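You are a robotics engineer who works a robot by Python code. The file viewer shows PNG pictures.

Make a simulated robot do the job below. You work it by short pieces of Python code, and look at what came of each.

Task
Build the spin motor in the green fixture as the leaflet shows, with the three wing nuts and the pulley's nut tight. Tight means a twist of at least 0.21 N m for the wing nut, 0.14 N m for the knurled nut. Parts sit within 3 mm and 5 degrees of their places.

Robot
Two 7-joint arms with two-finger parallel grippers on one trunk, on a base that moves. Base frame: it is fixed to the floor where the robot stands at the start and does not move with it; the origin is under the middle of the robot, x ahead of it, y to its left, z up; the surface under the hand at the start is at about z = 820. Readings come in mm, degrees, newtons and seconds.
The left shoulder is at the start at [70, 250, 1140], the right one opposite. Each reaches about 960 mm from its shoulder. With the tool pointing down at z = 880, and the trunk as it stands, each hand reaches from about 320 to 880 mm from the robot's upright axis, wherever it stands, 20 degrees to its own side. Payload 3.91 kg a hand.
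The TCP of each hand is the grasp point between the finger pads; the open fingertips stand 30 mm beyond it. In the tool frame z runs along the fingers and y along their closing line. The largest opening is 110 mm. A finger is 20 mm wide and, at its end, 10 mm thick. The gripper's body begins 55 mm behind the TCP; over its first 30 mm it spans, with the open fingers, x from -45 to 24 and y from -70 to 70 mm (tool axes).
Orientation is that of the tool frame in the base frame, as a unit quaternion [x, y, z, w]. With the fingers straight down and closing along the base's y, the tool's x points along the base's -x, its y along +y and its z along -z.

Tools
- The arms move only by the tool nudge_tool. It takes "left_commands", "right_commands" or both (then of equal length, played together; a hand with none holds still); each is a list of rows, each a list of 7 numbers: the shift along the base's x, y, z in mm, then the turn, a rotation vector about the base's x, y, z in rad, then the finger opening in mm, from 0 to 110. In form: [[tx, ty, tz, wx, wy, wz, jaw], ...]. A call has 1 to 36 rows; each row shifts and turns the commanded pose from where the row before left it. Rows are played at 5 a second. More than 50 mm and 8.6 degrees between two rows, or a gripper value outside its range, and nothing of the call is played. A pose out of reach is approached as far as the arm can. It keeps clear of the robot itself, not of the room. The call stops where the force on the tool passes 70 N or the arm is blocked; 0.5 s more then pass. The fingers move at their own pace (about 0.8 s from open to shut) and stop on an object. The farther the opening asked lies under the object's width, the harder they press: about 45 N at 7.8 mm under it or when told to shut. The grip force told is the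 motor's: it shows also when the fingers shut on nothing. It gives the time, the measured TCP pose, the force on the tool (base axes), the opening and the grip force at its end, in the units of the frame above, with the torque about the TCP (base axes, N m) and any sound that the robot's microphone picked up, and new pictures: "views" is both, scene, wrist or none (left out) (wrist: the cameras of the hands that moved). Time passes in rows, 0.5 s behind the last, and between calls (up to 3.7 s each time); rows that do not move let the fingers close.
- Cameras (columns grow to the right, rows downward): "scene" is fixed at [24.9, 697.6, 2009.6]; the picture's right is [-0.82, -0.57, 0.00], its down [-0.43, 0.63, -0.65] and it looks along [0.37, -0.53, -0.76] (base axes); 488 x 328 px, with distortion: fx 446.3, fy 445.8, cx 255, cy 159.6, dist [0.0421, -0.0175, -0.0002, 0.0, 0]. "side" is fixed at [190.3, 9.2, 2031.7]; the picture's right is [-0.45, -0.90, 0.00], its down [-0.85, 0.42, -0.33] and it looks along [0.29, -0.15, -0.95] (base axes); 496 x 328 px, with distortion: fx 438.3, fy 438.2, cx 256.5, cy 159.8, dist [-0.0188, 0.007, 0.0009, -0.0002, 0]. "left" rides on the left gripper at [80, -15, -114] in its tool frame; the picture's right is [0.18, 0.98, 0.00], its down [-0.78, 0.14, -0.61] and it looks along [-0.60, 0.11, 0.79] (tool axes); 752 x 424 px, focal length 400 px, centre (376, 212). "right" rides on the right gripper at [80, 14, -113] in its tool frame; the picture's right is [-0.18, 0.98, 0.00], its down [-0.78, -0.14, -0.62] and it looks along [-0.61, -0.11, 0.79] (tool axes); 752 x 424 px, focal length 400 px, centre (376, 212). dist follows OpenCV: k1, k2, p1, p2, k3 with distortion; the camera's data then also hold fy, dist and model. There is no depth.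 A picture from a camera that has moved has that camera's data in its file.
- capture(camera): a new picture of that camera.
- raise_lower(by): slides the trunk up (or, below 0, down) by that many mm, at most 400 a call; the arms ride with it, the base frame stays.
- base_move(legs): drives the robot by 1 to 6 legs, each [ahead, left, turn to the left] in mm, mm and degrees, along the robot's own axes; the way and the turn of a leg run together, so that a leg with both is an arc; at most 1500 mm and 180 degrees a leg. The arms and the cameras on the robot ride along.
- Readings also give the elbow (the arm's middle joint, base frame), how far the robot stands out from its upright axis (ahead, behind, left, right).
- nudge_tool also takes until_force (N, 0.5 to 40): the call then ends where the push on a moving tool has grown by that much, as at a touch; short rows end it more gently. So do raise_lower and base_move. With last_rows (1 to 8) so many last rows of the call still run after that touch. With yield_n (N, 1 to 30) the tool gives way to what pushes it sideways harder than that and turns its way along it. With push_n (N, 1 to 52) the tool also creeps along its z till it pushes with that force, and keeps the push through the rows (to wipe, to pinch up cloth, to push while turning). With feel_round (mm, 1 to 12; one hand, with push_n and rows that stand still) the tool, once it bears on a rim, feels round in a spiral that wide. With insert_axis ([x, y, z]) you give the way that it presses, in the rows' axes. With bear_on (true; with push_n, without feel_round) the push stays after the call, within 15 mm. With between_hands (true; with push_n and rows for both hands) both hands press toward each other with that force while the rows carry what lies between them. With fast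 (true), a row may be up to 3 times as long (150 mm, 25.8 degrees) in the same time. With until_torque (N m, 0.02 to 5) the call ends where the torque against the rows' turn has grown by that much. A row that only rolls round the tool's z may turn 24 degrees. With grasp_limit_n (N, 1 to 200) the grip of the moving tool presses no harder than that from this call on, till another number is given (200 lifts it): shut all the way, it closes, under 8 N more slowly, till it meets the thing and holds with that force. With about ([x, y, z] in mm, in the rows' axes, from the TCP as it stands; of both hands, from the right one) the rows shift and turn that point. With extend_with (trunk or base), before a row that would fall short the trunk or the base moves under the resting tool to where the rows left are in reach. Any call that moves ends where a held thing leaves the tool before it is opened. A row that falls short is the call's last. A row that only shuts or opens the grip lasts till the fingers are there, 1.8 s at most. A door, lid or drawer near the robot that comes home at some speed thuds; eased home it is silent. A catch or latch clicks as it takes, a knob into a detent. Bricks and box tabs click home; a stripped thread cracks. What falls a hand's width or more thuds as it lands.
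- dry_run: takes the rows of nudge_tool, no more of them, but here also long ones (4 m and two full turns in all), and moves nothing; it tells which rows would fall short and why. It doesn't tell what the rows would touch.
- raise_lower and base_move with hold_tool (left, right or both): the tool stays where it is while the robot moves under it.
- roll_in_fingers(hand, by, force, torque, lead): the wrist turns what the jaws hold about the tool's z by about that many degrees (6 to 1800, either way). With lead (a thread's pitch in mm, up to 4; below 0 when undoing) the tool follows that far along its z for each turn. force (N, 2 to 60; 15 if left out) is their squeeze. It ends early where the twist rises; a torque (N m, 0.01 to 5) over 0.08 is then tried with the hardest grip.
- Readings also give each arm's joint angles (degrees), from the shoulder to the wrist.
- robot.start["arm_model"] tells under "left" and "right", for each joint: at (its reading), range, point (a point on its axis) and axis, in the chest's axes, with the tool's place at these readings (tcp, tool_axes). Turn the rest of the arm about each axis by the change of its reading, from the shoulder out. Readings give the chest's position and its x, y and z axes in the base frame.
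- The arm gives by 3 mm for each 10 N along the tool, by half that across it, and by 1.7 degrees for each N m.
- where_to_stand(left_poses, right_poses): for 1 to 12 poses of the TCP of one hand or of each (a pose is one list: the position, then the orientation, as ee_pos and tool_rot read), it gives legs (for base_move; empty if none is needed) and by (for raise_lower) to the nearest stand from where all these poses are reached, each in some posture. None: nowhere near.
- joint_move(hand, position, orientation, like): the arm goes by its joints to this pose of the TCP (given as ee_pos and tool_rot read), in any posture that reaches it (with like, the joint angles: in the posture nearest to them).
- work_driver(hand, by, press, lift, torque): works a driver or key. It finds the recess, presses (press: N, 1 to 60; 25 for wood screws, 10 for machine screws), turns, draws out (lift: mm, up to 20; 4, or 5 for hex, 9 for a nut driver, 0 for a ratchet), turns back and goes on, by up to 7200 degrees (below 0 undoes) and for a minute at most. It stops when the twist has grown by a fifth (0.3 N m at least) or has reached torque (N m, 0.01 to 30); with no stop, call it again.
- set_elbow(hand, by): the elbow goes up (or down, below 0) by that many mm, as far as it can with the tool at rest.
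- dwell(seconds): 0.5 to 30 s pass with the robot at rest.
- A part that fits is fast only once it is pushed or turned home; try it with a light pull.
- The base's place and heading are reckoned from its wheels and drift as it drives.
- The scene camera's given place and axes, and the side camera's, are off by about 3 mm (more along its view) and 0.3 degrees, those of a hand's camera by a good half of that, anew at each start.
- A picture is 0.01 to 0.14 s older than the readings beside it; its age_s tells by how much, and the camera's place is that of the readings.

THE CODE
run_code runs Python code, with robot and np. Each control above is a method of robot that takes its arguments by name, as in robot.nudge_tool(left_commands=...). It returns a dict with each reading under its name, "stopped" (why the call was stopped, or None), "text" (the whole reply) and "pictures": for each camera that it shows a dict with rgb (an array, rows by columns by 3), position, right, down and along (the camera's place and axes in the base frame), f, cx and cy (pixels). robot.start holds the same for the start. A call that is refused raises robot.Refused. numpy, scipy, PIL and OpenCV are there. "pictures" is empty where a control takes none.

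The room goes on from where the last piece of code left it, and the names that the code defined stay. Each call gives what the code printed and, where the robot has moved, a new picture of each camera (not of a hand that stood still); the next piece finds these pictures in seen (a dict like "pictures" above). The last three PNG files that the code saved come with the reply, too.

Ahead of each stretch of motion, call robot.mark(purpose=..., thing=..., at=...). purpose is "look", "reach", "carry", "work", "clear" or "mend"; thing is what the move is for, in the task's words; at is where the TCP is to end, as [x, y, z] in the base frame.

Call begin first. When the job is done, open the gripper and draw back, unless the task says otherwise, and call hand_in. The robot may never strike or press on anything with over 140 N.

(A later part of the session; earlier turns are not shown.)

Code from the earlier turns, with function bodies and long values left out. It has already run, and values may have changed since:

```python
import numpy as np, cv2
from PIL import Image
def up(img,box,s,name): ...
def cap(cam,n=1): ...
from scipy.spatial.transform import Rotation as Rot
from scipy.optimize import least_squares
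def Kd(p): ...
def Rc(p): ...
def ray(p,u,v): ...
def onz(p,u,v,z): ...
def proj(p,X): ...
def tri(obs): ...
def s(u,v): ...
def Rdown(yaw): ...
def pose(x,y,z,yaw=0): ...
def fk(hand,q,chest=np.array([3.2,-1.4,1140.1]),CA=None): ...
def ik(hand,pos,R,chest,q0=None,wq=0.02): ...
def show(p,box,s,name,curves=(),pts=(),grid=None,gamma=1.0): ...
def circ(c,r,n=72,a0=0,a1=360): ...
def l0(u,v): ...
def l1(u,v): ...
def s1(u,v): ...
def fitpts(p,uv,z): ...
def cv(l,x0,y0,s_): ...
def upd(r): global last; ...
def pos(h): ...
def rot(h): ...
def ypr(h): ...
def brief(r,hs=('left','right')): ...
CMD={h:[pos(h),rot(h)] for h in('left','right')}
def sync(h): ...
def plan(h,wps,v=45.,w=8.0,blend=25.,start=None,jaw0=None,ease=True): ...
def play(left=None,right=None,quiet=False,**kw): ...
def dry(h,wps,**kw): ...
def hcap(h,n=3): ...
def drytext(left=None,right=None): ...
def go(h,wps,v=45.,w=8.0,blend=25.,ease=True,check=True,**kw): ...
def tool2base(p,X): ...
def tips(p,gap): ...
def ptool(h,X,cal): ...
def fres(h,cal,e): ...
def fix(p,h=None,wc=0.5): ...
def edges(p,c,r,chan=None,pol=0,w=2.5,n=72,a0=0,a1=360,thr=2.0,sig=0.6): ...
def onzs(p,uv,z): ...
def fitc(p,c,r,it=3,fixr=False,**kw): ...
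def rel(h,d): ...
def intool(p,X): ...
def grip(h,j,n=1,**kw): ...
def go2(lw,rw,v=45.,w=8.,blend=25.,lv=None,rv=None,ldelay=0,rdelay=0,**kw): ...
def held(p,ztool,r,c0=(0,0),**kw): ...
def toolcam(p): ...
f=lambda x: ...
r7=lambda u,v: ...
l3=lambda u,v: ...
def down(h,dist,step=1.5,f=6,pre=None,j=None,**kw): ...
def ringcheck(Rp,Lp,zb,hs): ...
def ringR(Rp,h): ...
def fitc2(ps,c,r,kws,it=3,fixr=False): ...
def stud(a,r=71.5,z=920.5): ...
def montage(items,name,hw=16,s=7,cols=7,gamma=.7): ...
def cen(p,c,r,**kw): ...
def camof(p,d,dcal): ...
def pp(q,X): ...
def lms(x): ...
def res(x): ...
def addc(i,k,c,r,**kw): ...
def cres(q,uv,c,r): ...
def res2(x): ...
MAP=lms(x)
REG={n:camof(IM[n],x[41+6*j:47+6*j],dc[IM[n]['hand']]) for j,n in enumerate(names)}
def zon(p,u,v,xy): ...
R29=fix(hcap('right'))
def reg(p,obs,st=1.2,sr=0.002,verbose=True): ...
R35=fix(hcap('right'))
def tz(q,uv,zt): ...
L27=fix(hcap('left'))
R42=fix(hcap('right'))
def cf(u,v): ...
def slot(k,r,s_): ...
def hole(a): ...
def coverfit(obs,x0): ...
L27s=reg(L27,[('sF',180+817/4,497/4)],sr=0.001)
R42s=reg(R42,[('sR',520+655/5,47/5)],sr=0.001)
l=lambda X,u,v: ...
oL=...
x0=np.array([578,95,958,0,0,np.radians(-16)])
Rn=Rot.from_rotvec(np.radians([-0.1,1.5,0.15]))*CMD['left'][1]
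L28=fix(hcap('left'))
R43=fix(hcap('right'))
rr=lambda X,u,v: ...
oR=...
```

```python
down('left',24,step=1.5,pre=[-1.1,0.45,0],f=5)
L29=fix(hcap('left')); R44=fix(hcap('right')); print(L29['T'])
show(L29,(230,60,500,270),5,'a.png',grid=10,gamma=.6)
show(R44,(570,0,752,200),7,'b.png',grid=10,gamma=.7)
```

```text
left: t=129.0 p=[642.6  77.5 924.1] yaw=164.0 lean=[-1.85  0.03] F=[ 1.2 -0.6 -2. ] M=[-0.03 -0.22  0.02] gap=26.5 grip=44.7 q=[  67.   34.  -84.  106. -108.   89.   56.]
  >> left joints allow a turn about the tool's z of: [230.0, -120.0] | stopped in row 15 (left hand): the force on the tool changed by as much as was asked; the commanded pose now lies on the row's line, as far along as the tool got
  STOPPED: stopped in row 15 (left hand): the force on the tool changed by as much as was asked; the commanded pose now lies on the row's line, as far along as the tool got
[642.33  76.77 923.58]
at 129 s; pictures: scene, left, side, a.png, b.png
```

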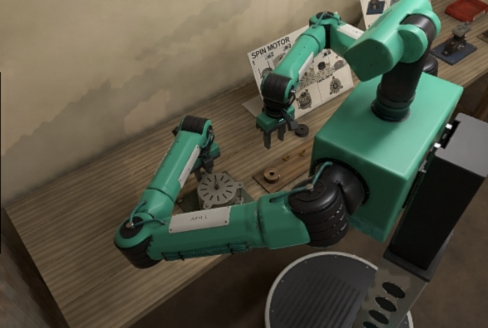

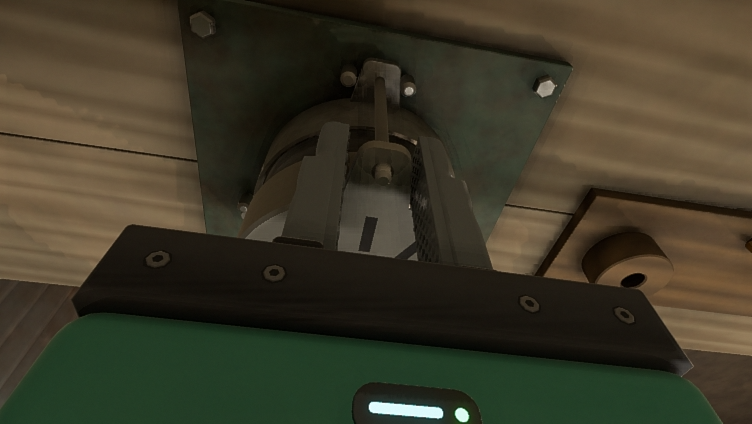

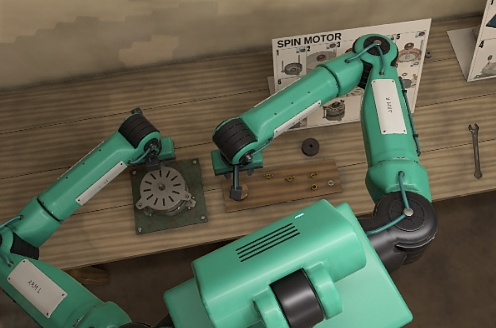

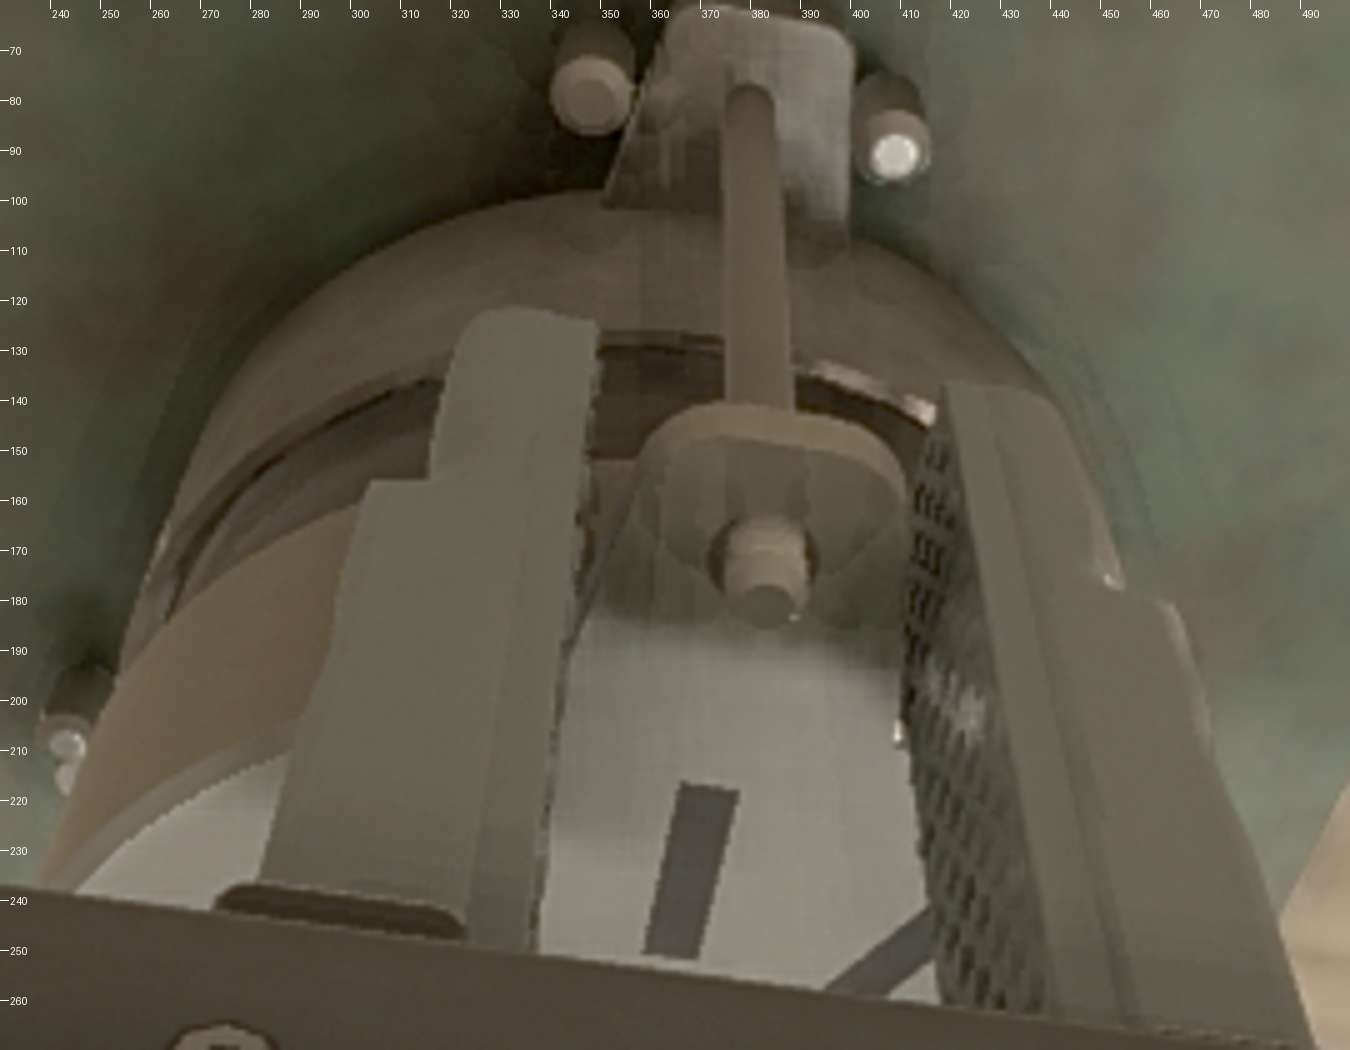

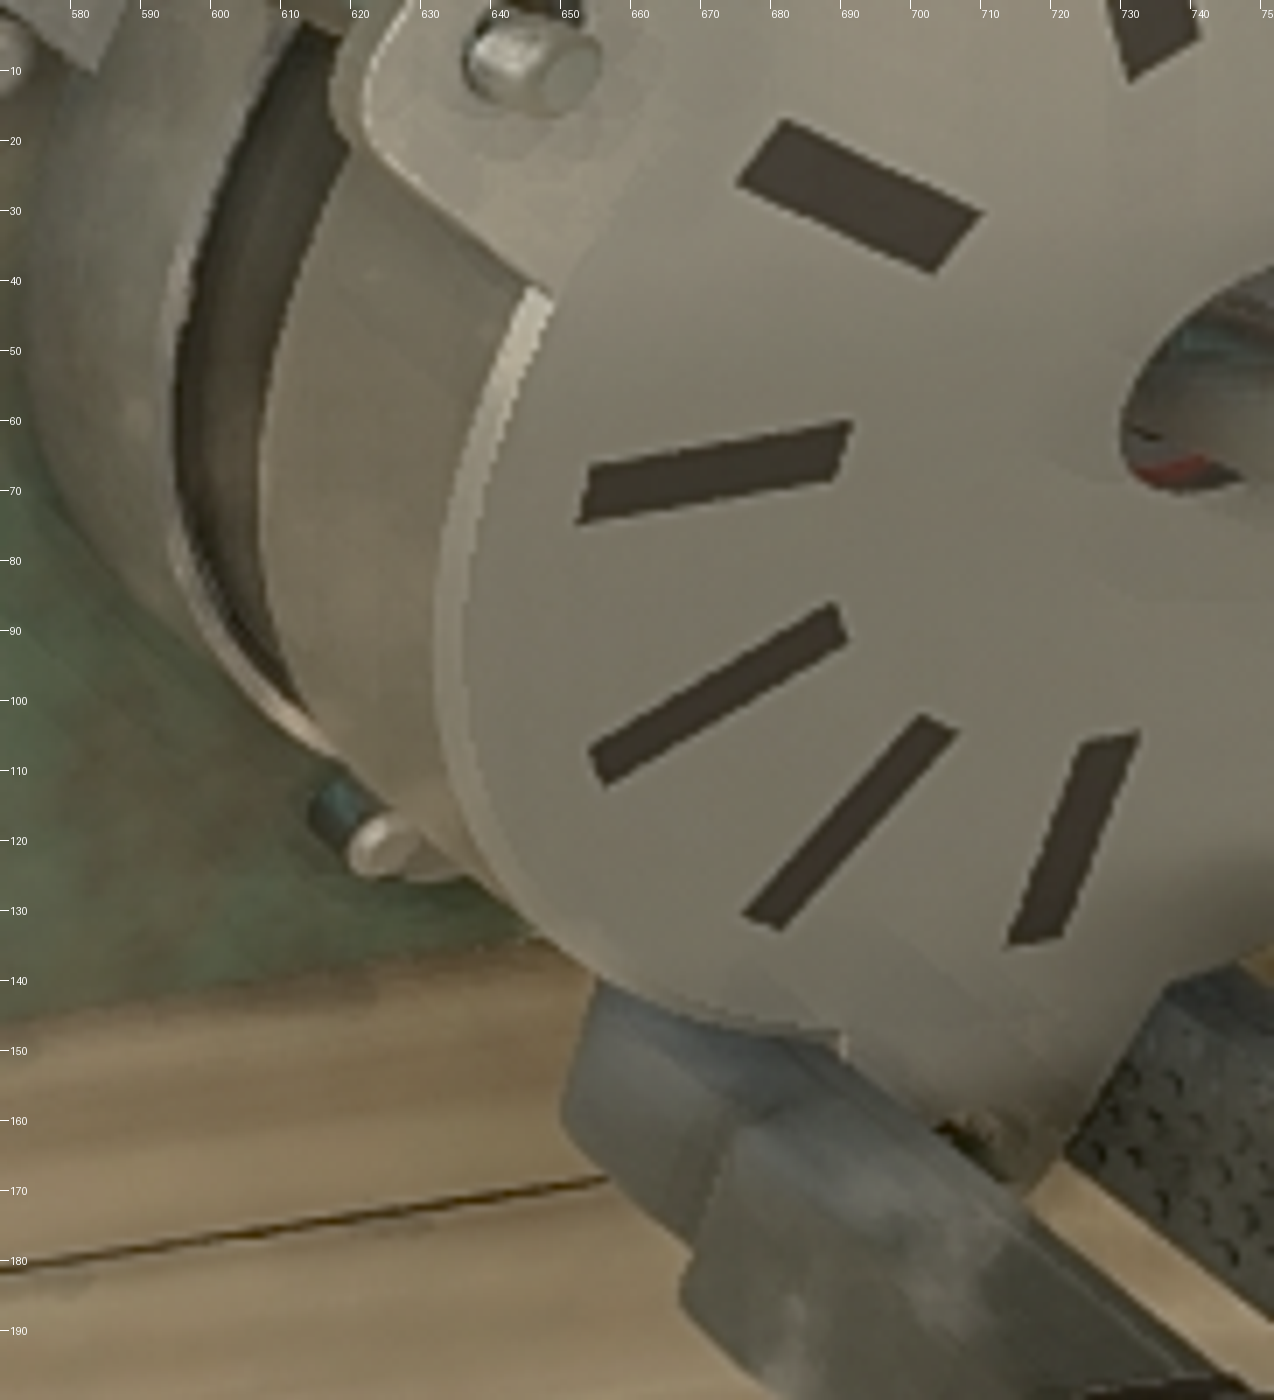

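```python
robot.mark(purpose='work',thing='press the cover home',at=[643,77,922])
r=play(left=[[0.1,0,-2,0,0,0,0]]*3+[[0]*6+[0]]*2)
R45=fix(hcap('right'))
robot.mark(purpose='clear',thing='cover',at=[650,75,990])
r=play(left=[[0,0,3,0,0,0,0],[0.5,0,2,0,0,0,27],[1.5,-0.4,0,0,0,0,36],[2,-0.6,0,0,0,0,42]]); sync('left')
R46=fix(hcap('right')); L30=fix(hcap('left'))
show(R45,(570,0,752,200),7,'a.png',grid=10,gamma=.7)
show(R46,(570,0,752,200),7,'b.png',grid=10,gamma=.7)
```

```text
left: t=130.1 p=[642.7  77.4 923.6] yaw=163.9 lean=[-2.17  0.19] F=[ 0.5  0.3 12.6] M=[ 0.16 -0.04  0.02] gap=26.5 grip=45.0 q=[  67.   34.  -84.  106. -108.   90.   56.]
  >> left_mean force: [0.6, 0.81, 11.63] | right_mean force: [0.03, 0.06, -0.05] | left joints allow a turn about the tool's z of: [230.0, -120.0]
left: t=131.4 p=[647.1  74.8 922.4] yaw=164.0 lean=[-1.86 -0.09] F=[-0.4  0.8  0.2] M=[ 0.03  0.01 -0.03] gap=41.7 grip=0.1 q=[  67.   34.  -84.  106. -108.   89.   55.]
  >> left joints allow a turn about the tool's z of: [230.0, -120.0]
at 131 s; pictures: scene, left, side, a.png, b.png
```

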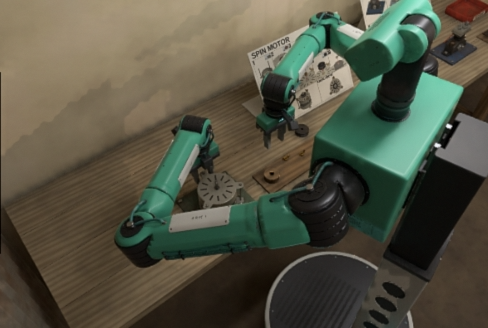

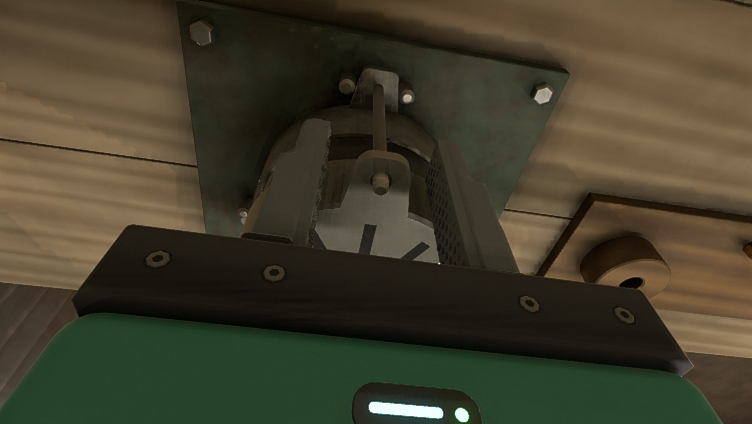

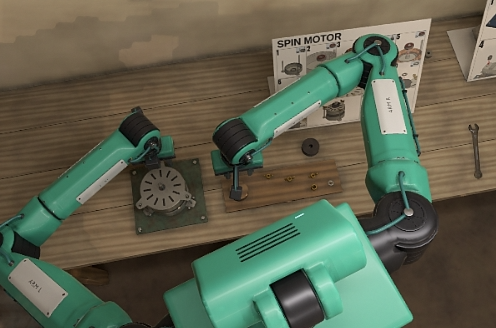

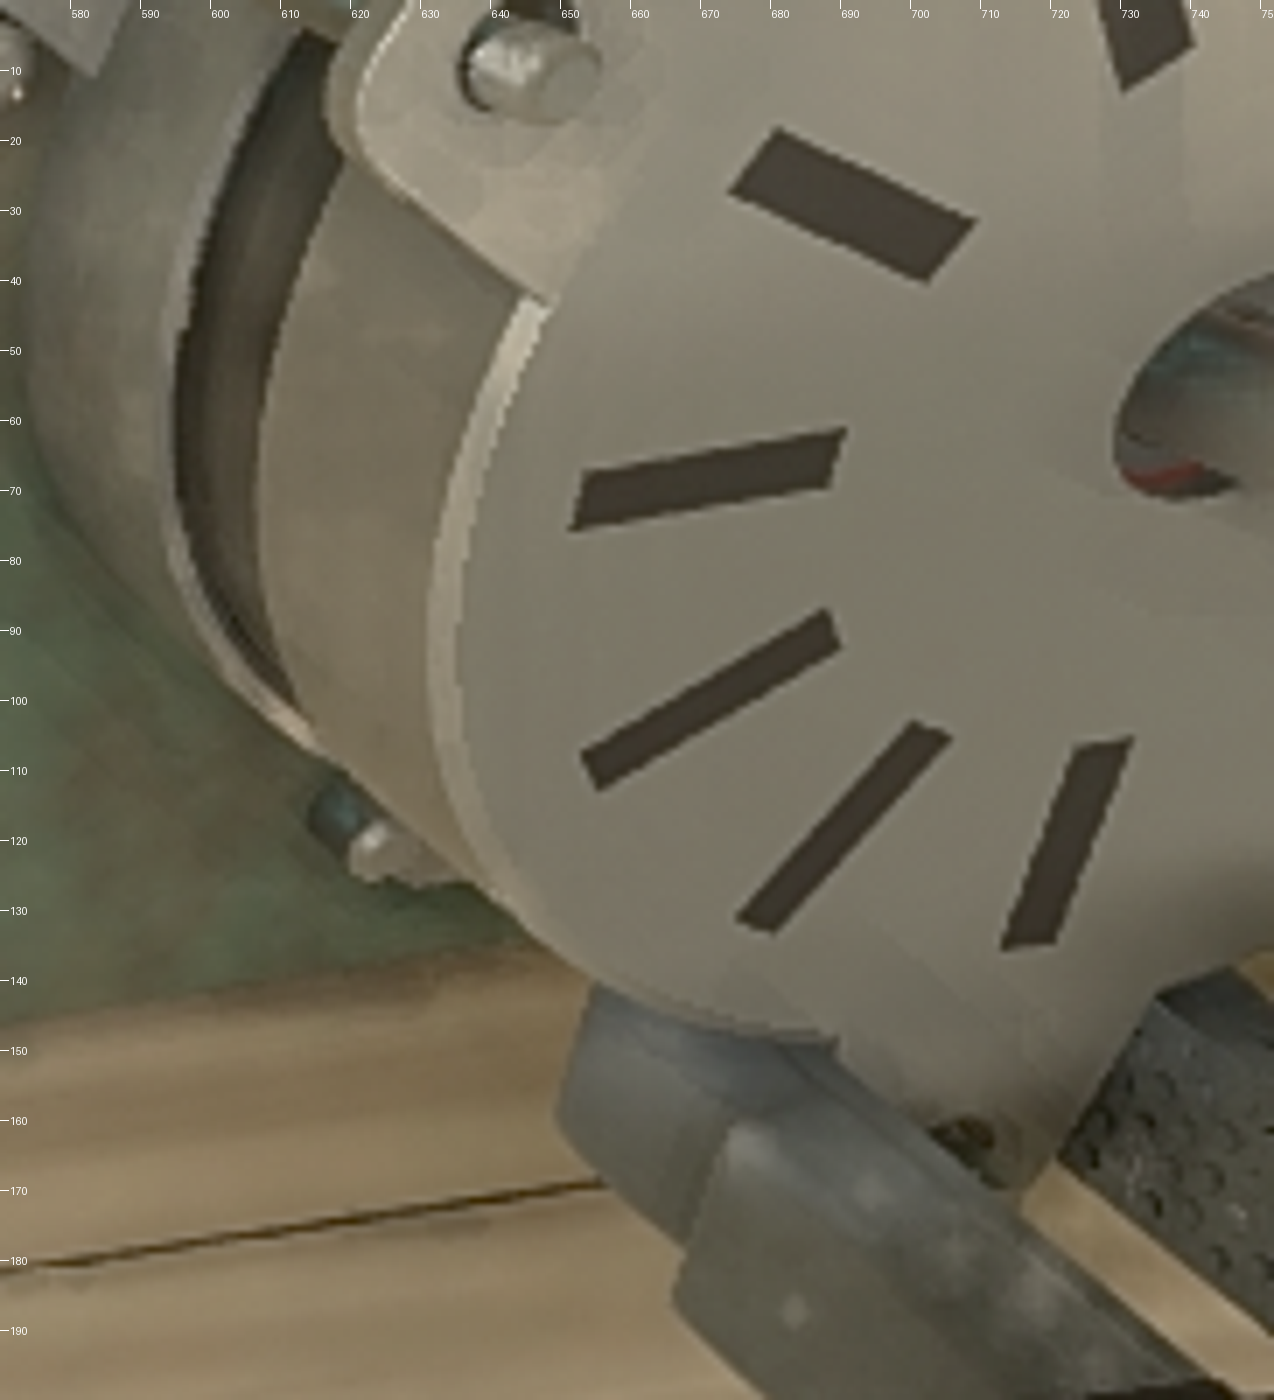

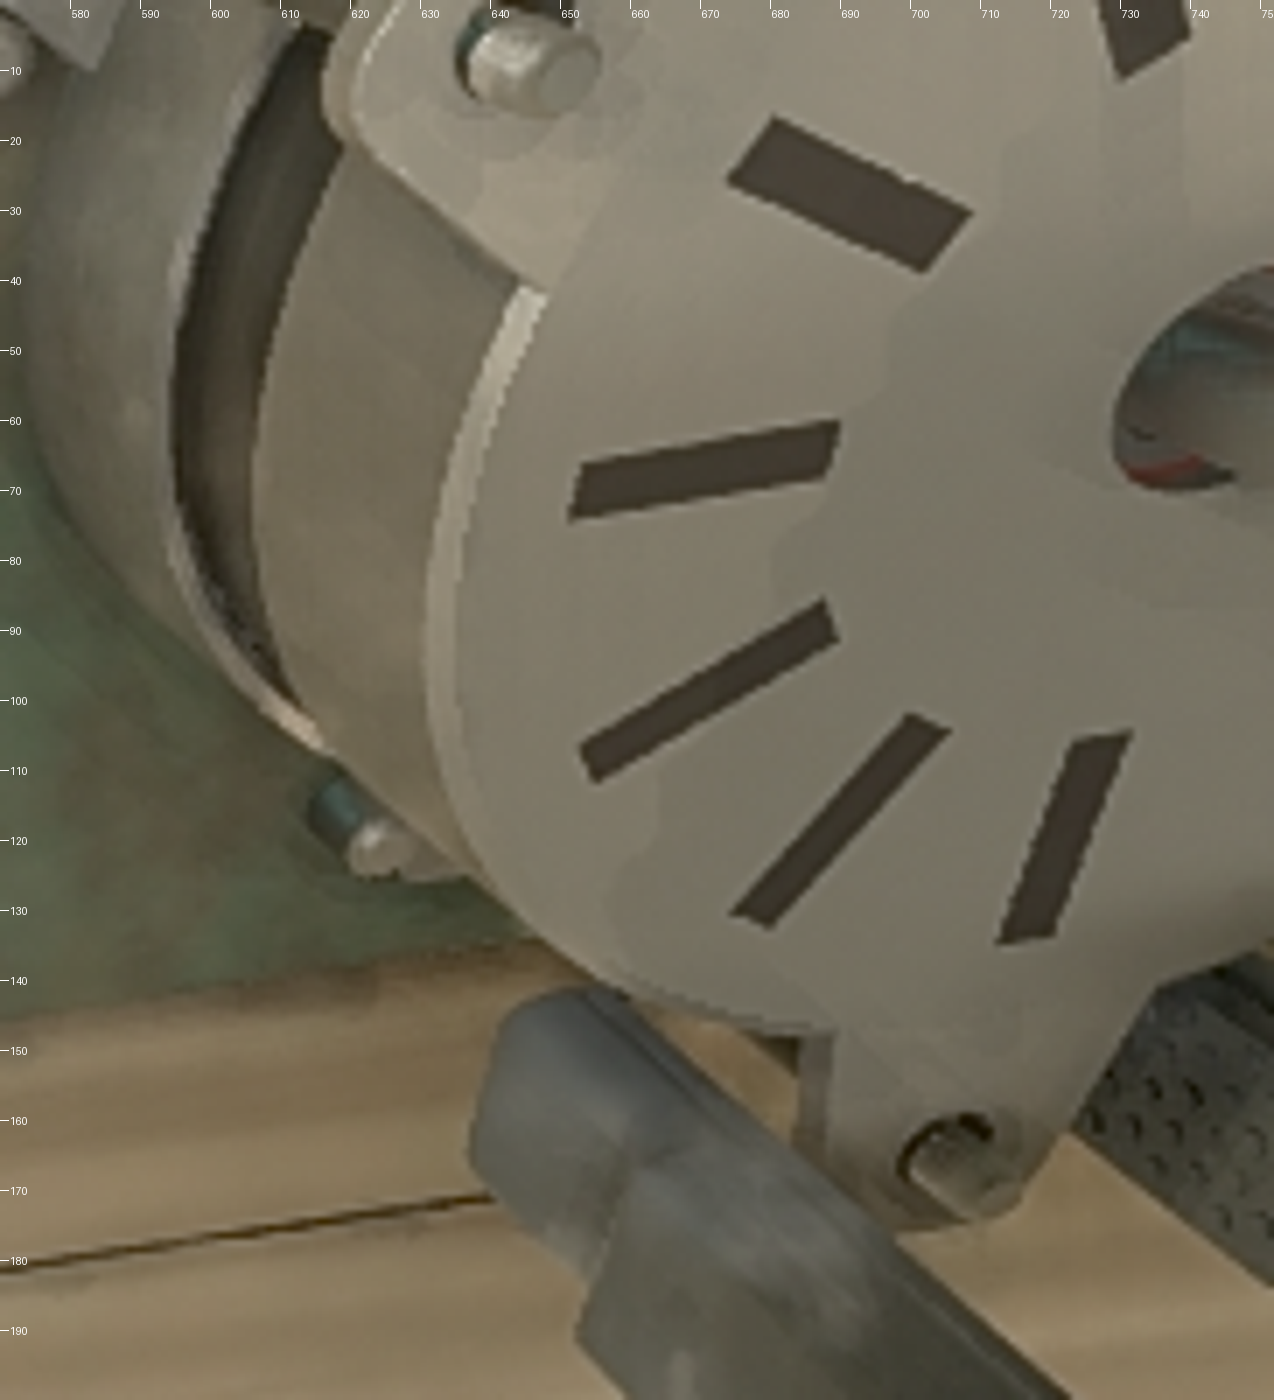

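```python
R46s=reg(R46,[('sR',570+570/7,62/7)],sr=0.001)
rr=lambda X,u,v:(R46s,X,570+u/7,v/7)
oR=[rr(slot(8,49.75,-1),773,116),rr(slot(8,49.75,1),726,181),rr(slot(8,29.9,-1),973,212),rr(slot(8,29.9,1),923,274),rr(slot(9,49.75,-1),582,463),rr(slot(9,49.75,1),568,520),rr(slot(9,29.9,-1),841,419),rr(slot(9,29.9,1),823,478),
 rr(slot(10,49.75,-1),578,746),rr(slot(10,49.75,1),593,783),rr(slot(10,29.9,-1),824,598),rr(slot(10,29.9,1),839,640),rr(slot(11,49.75,-1),728,913),rr(slot(11,49.75,1),768,930),rr(slot(11,29.9,-1),908,712),rr(slot(11,29.9,1),951,732),rr(slot(0,49.75,-1),996,945),rr(slot(0,49.75,1),1054,937),rr(slot(0,29.9,1),1134,730),rr(slot(7,29.9,1),1122,80),rr(slot(7,29.9,-1),1192,38)]
coverfit(oR,np.array([578,95,914,0,0,np.radians(-16)]))
R35=fix(R35);R29=fix(R29)
a=show(R35,(110,140,230,220),7,None,grid=10,gamma=.7); b=show(R29,(0,110,280,200),6,None,grid=10,gamma=.7); c_=show(L30,(640,180,752,280),5,None,grid=10,gamma=.7)
W=Image.new('RGB',(1700,1120));W.paste(a,(0,0));W.paste(b,(0,570));W.paste(show(REG['R4'],(330,140,410,200),9,None,grid=10,gamma=.7),(860,0));W.save('a.png')
show(L30,(320,130,450,230),9,'b.png',grid=10,gamma=.55)
```

```text
reg [1.09 0.14 0.56] [ 0.   -0.01 -0.01] res [0.1 0.1]
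centre [577.77  94.76 915.33] tilt [-0.02  0.16] yaw -16.24 res [-0.3  0.3 -0.2 -0.4  0.1  0.3  0.4 -0.3 -0.3  0.3 -0.3 -0.1  0.3  0.1  0.5 -0.4 -0.3  0.1 -0.1  0.1  0.1  0.1  0.1 -0.2  0.3  0.   0.2 -0.2  0.4
  0.  -0.  -0.4  0.1  0.2 -0.6  0.2 -0.4  0.   0.1  0.2 -0.2  0.1]
  sF [-0.76 -1.45 -6.47]
  sL [-0.26 -0.98 -6.25]
  sR [-0.92 -0.78 -6.11]
at 131 s; pictures: a.png, b.png
```

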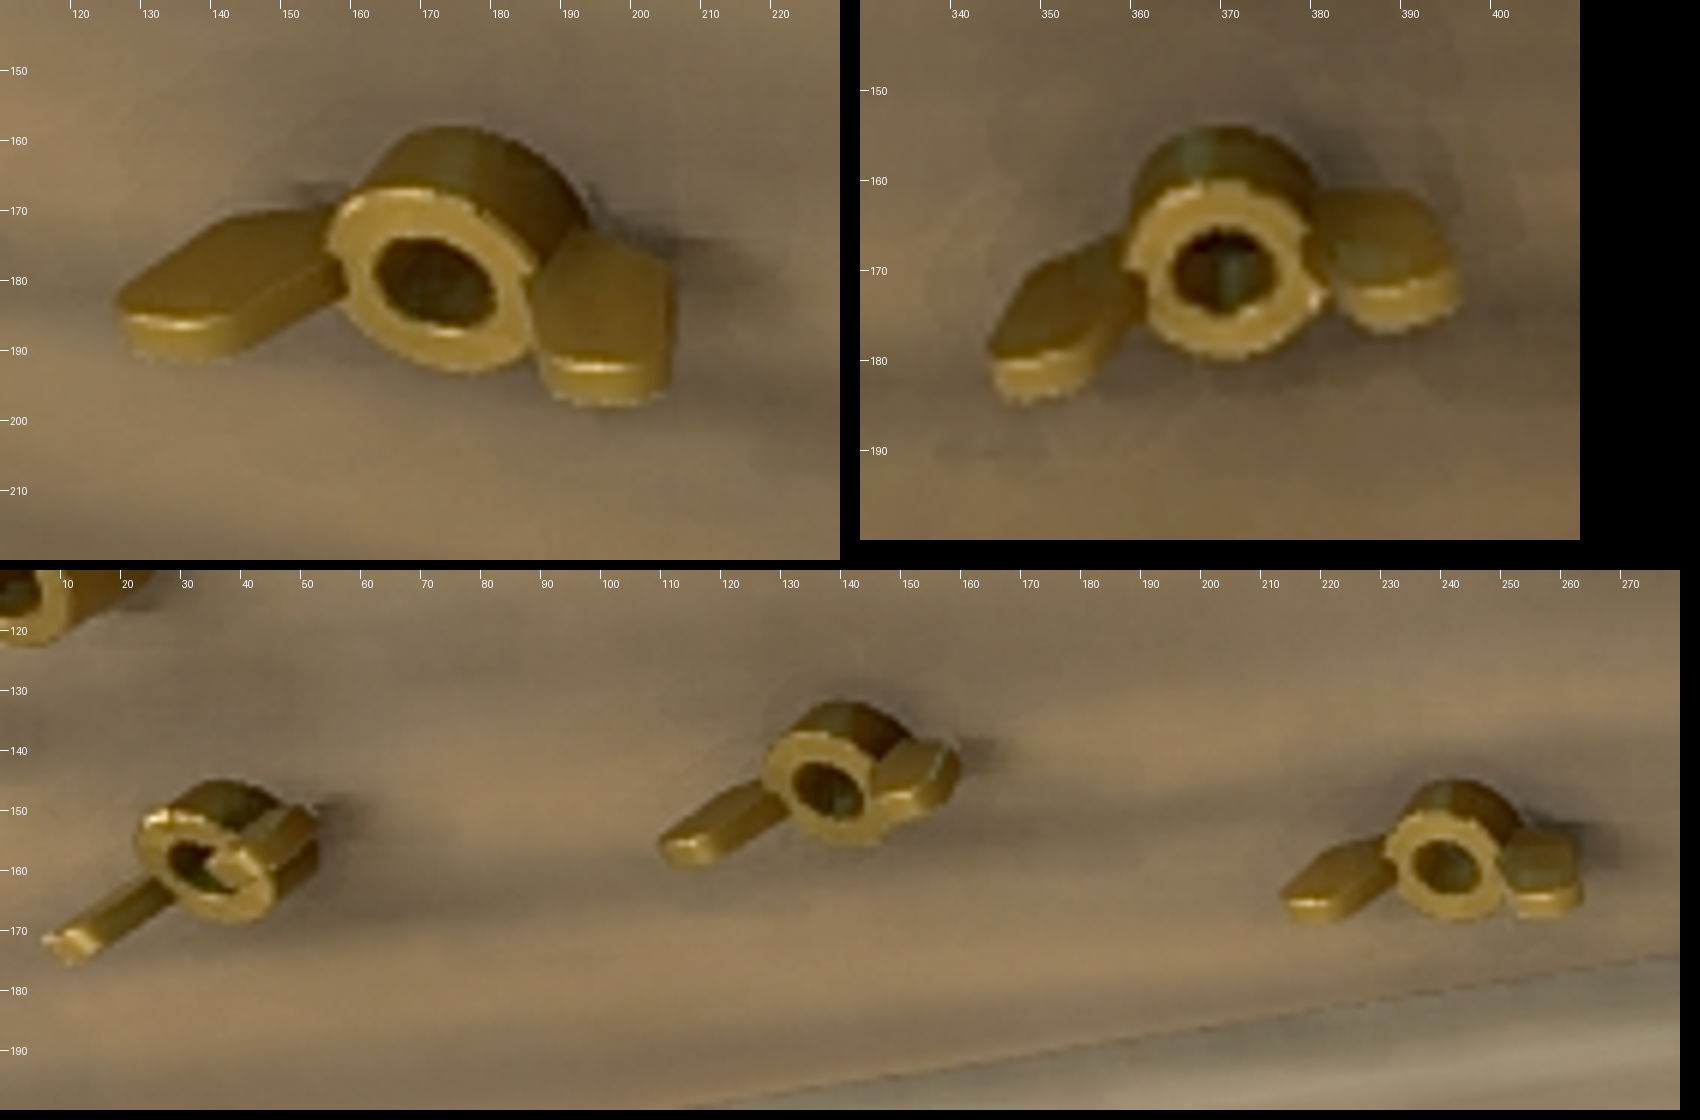

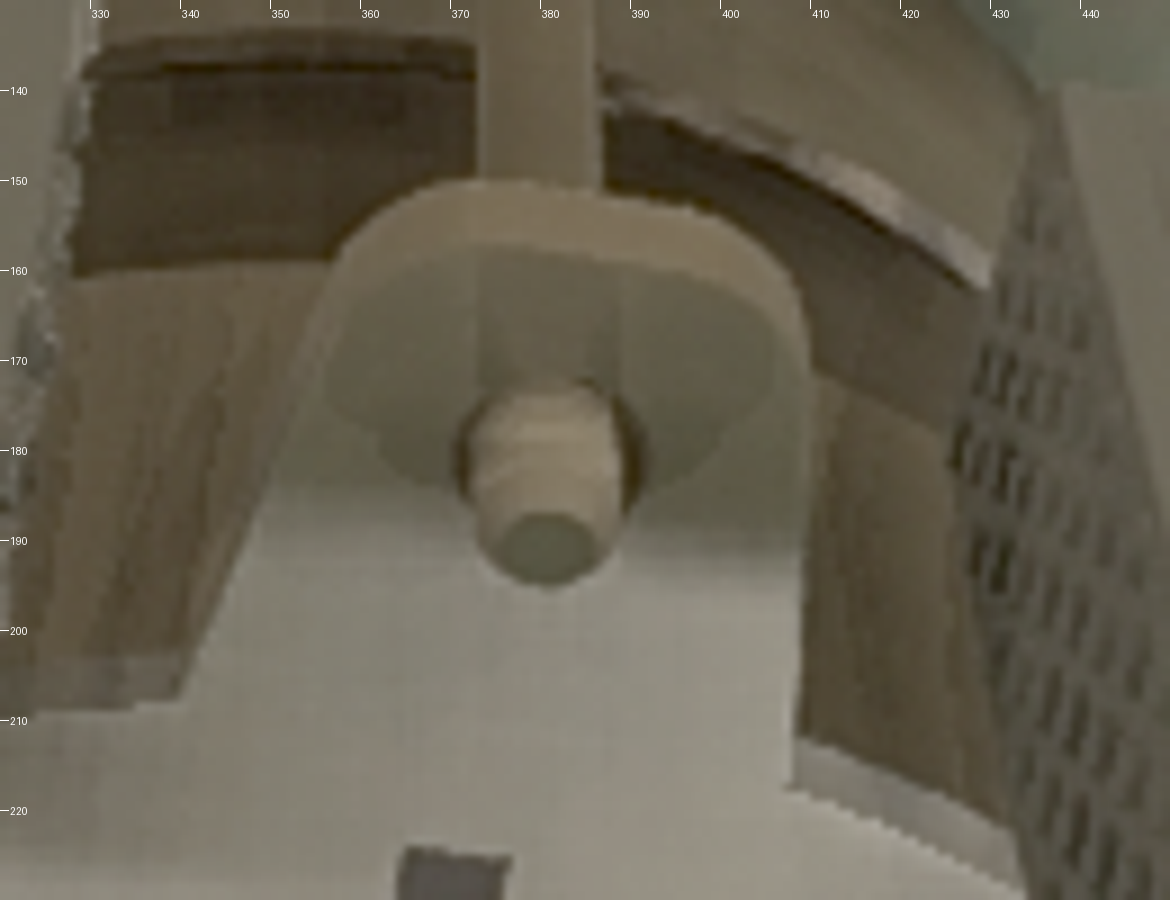

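```python
R4r=REG['R4']
a35=lambda u,v:(R35,110+u/7,140+v/7); a4=lambda u,v:(R4r,330+(u-860)/9,140+v/9); a29=lambda u,v:(R29,u/6,110+(v-570)/6)
print('w2 hub',tri([a35(435,281),a4(1224,271),a29(828,789)]))
print('w2 wing -y top',tri([a35(180,343),a4(1030,382),a29(692,851)]))
print('w2 wing +y top',tri([a35(603,385),a4(1392,310),a29(905,805)]))
for z in (837,838,839):
    print(z,[onz(*a29(*uv),z).round(1) for uv in [(1447,866),(828,789),(203,866)]])
for z in (845,847): print(z,[onz(*a29(*uv),z).round(1) for uv in [(1312,911),(1548,905),(692,851),(905,805),(72,945),(232,868)]])
for z in (837.5,): 
    print('hub',fitpts(R35,cv([(330,235),(345,203),(400,186),(470,205),(528,262),(520,355),(465,372),(390,350),(345,300)],110,140,7),z),'bore',fitpts(R35,cv([(373,270),(420,237),(475,255),(497,300),(455,328),(395,310)],110,140,7),z))
    print('hub bottom',fitpts(R35,cv([(375,165),(410,135),(460,126),(520,145),(570,190),(588,225)],110,140,7),829.7))
print(show(REG['R24'],(80,65,300,120),7,'a.png',grid=10,gamma=.7).size)
```

```text
w2 hub (array([ 464.73, -233.38,  838.52]), [0.36, 0.36, 0.67])
w2 wing -y top (array([ 463.13, -245.62,  844.84]), [0.86, 0.79, 1.09])
w2 wing +y top (array([ 468.52, -223.07,  844.55]), [0.81, 0.78, 1.01])
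837 [array([ 498.9, -183.8,  837. ]), array([ 464.5, -234. ,  837. ]), array([ 443. , -298.3,  837. ])]
838 [array([ 498.6, -183.2,  838. ]), array([ 464.3, -233.2,  838. ]), array([ 442.9, -297.2,  838. ])]
839 [array([ 498.2, -182.6,  839. ]), array([ 464.1, -232.3,  839. ]), array([ 442.8, -296. ,  839. ])]
845 [array([ 494.3, -194.3,  845. ]), array([ 504.1, -172.7,  845. ]), array([ 462.2, -244.5,  845. ]), array([ 467.5, -221.9,  845. ]), array([ 442.5, -309.4,  845. ]), array([ 443.6, -286.9,  845. ])]
847 [array([ 493.7, -192.9,  847. ]), array([ 503.4, -171.5,  847. ]), array([ 461.8, -242.7,  847. ]), array([ 467.1, -220.3,  847. ]), array([ 442.3, -307. ,  847. ]), array([ 443.4, -284.6,  847. ])]
hub (array([ 465.8 , -234.21,  837.5 ]), np.float64(6.324074976767506), np.float64(0.23939726987347984)) bore (array([ 465.91, -234.31,  837.5 ]), np.float64(3.4212991999656897), np.float64(0.14180650641328263))
hub bottom (array([ 466.19, -234.74,  829.7 ]), np.float64(6.413264556349293), np.float64(0.058793173728786965))
(1540, 385)
at 131 s; pictures: a.png
```

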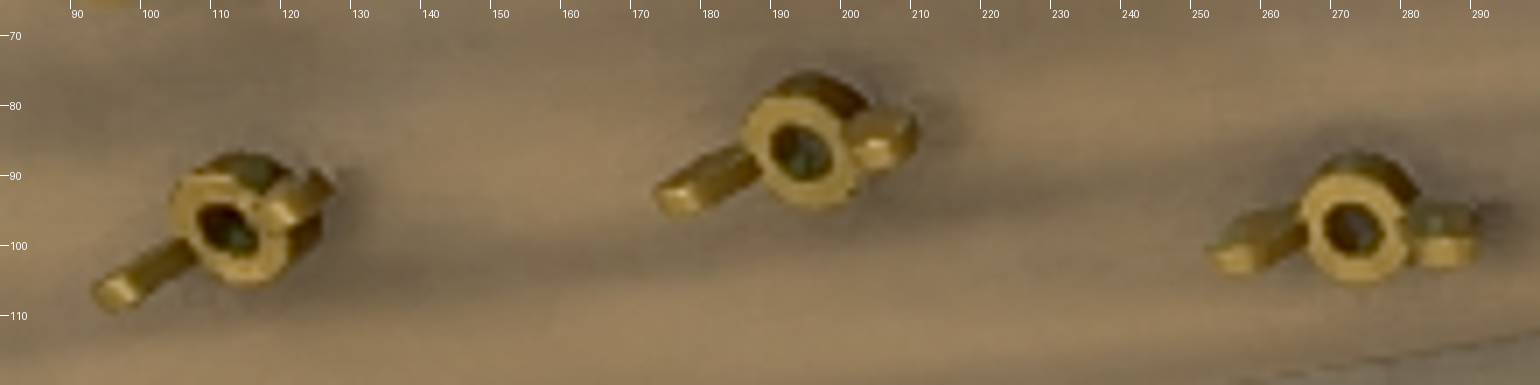

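```python
W1=(499.2,-183.7,65.6);W2=(465.3,-233.8,76.8);W3=(443.3,-297.8,87.2)
off=CMD['right'][0]-R46['T']; print(off)
robot.mark(purpose='reach',thing='first wing nut',at=[W1[0],W1[1],863])
go2([(rel('left',[3,0,70]),None,42),((655,200,1040),Rdown(170),42),((655,345,1060),Rdown(178),42)],
    [((W1[0],W1[1]+8,925),Rdown(60),30),((W1[0],W1[1],900),Rdown(W1[2]),28),((W1[0],W1[1],864),None,28)],lv=30,blend=12)
R47=fix(hcap('right')); L31=fix(hcap('left')); print(R47['T'])
show(R47,(310,100,450,220),9,'a.png',grid=10,gamma=.7,pts=[R47['T']+R47['RT'].apply([0,0,R47['T'][2]-837.7])])
show(L31,(480,60,752,300),5,'b.png',grid=10,gamma=.7)
```

```text
[-0.41  0.13 -1.19]
left: t=134.8 p=[ 654.8  345.6 1059.7] yaw=177.8 lean=[-0.12 -0.23] F=[ 0.5  0.1 -0.3] M=[-0.02  0.    0.  ] gap=41.7 grip=0.1 q=[ 74.  67. -72. 110. -95.  95.  40.]
right: t=134.8 p=[ 497.7 -183.6  864.9] yaw=65.5 lean=[-0.19  0.29] F=[-0.6 -0.1  0.8] M=[0.01 0.04 0.01] gap=28.4 grip=0.0 q=[  68.   43. -104.  127. -121.   78. -156.]
  >> left joints allow a turn about the tool's z of: [210.0, -130.0] | right joints allow a turn about the tool's z of: [360.0, -30.0]
[ 497.83 -183.74  864.77]
at 135 s; pictures: scene, right, left, side, a.png, b.png
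```

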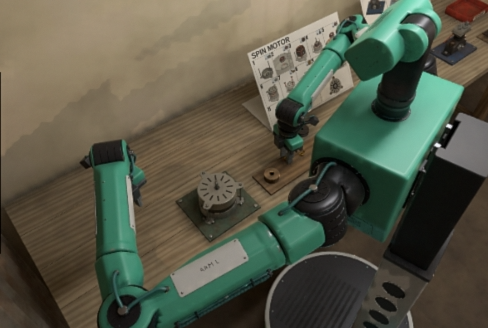

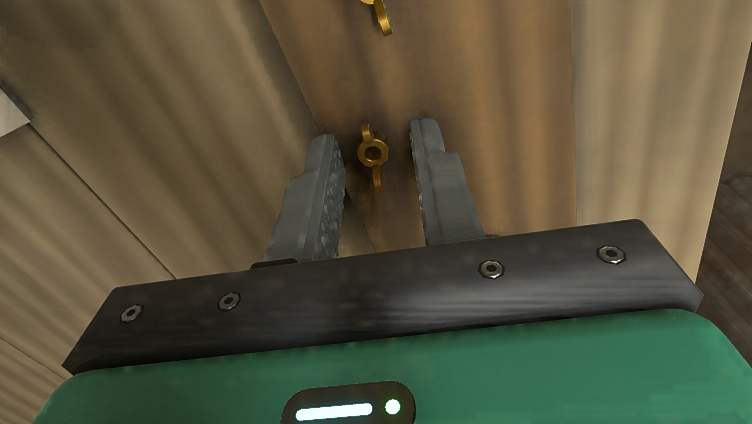

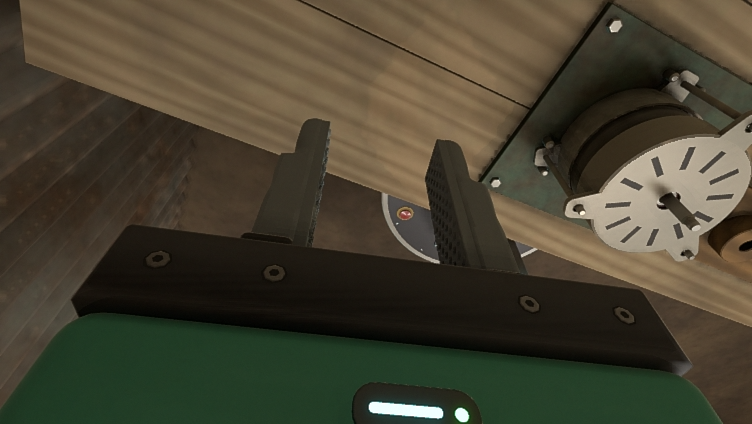

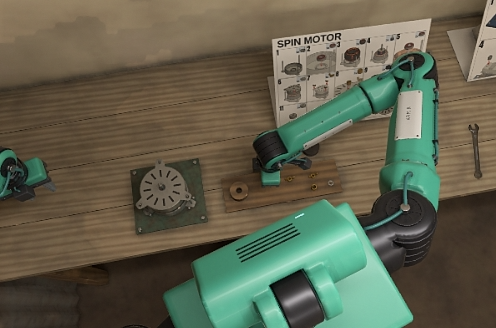

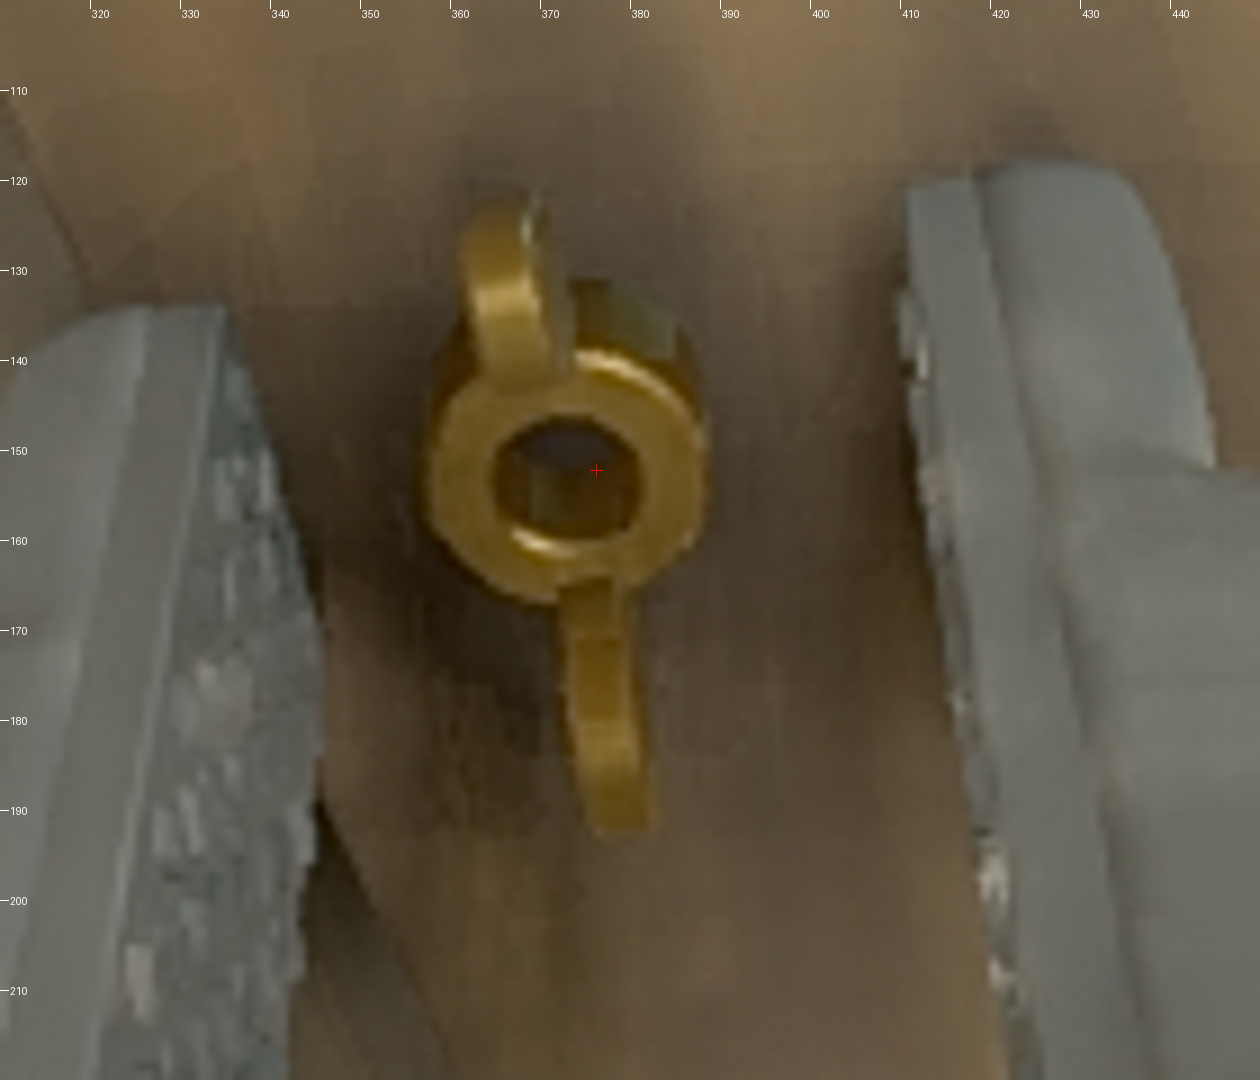

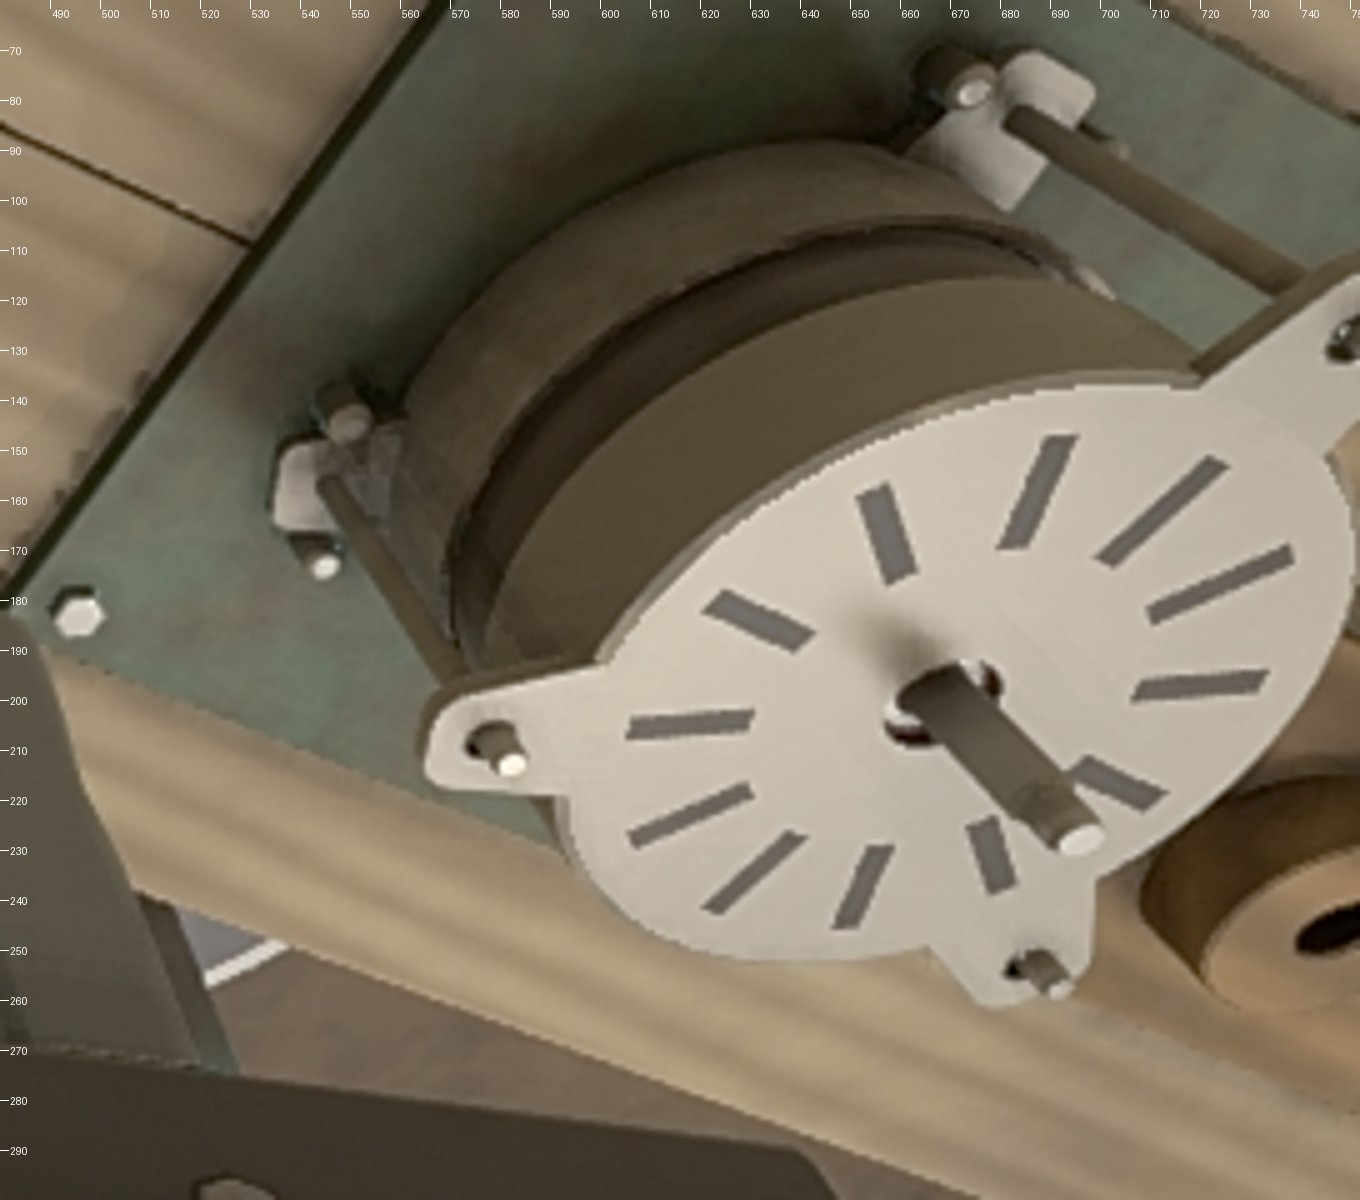

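```python
from PIL import Image
pr=hcap('right'); pl=hcap('left')
ps=cap('side',2)
Image.fromarray(pr['rgb'].astype(np.uint8)).save('a_r.png'); Image.fromarray(pl['rgb'].astype(np.uint8)).save('a_l.png')
Image.fromarray(ps['rgb'].astype(np.uint8)).resize((992,656),Image.LANCZOS).save('a_s.png')
print(pos('right'),ypr('right') if callable(ypr) else '')
```

```text
[ 497.7 -183.6  864.9] (np.float64(65.50440962955714), array([-0.19,  0.29]))
at 135 s; pictures: a_r.png, a_l.png, a_s.png
```

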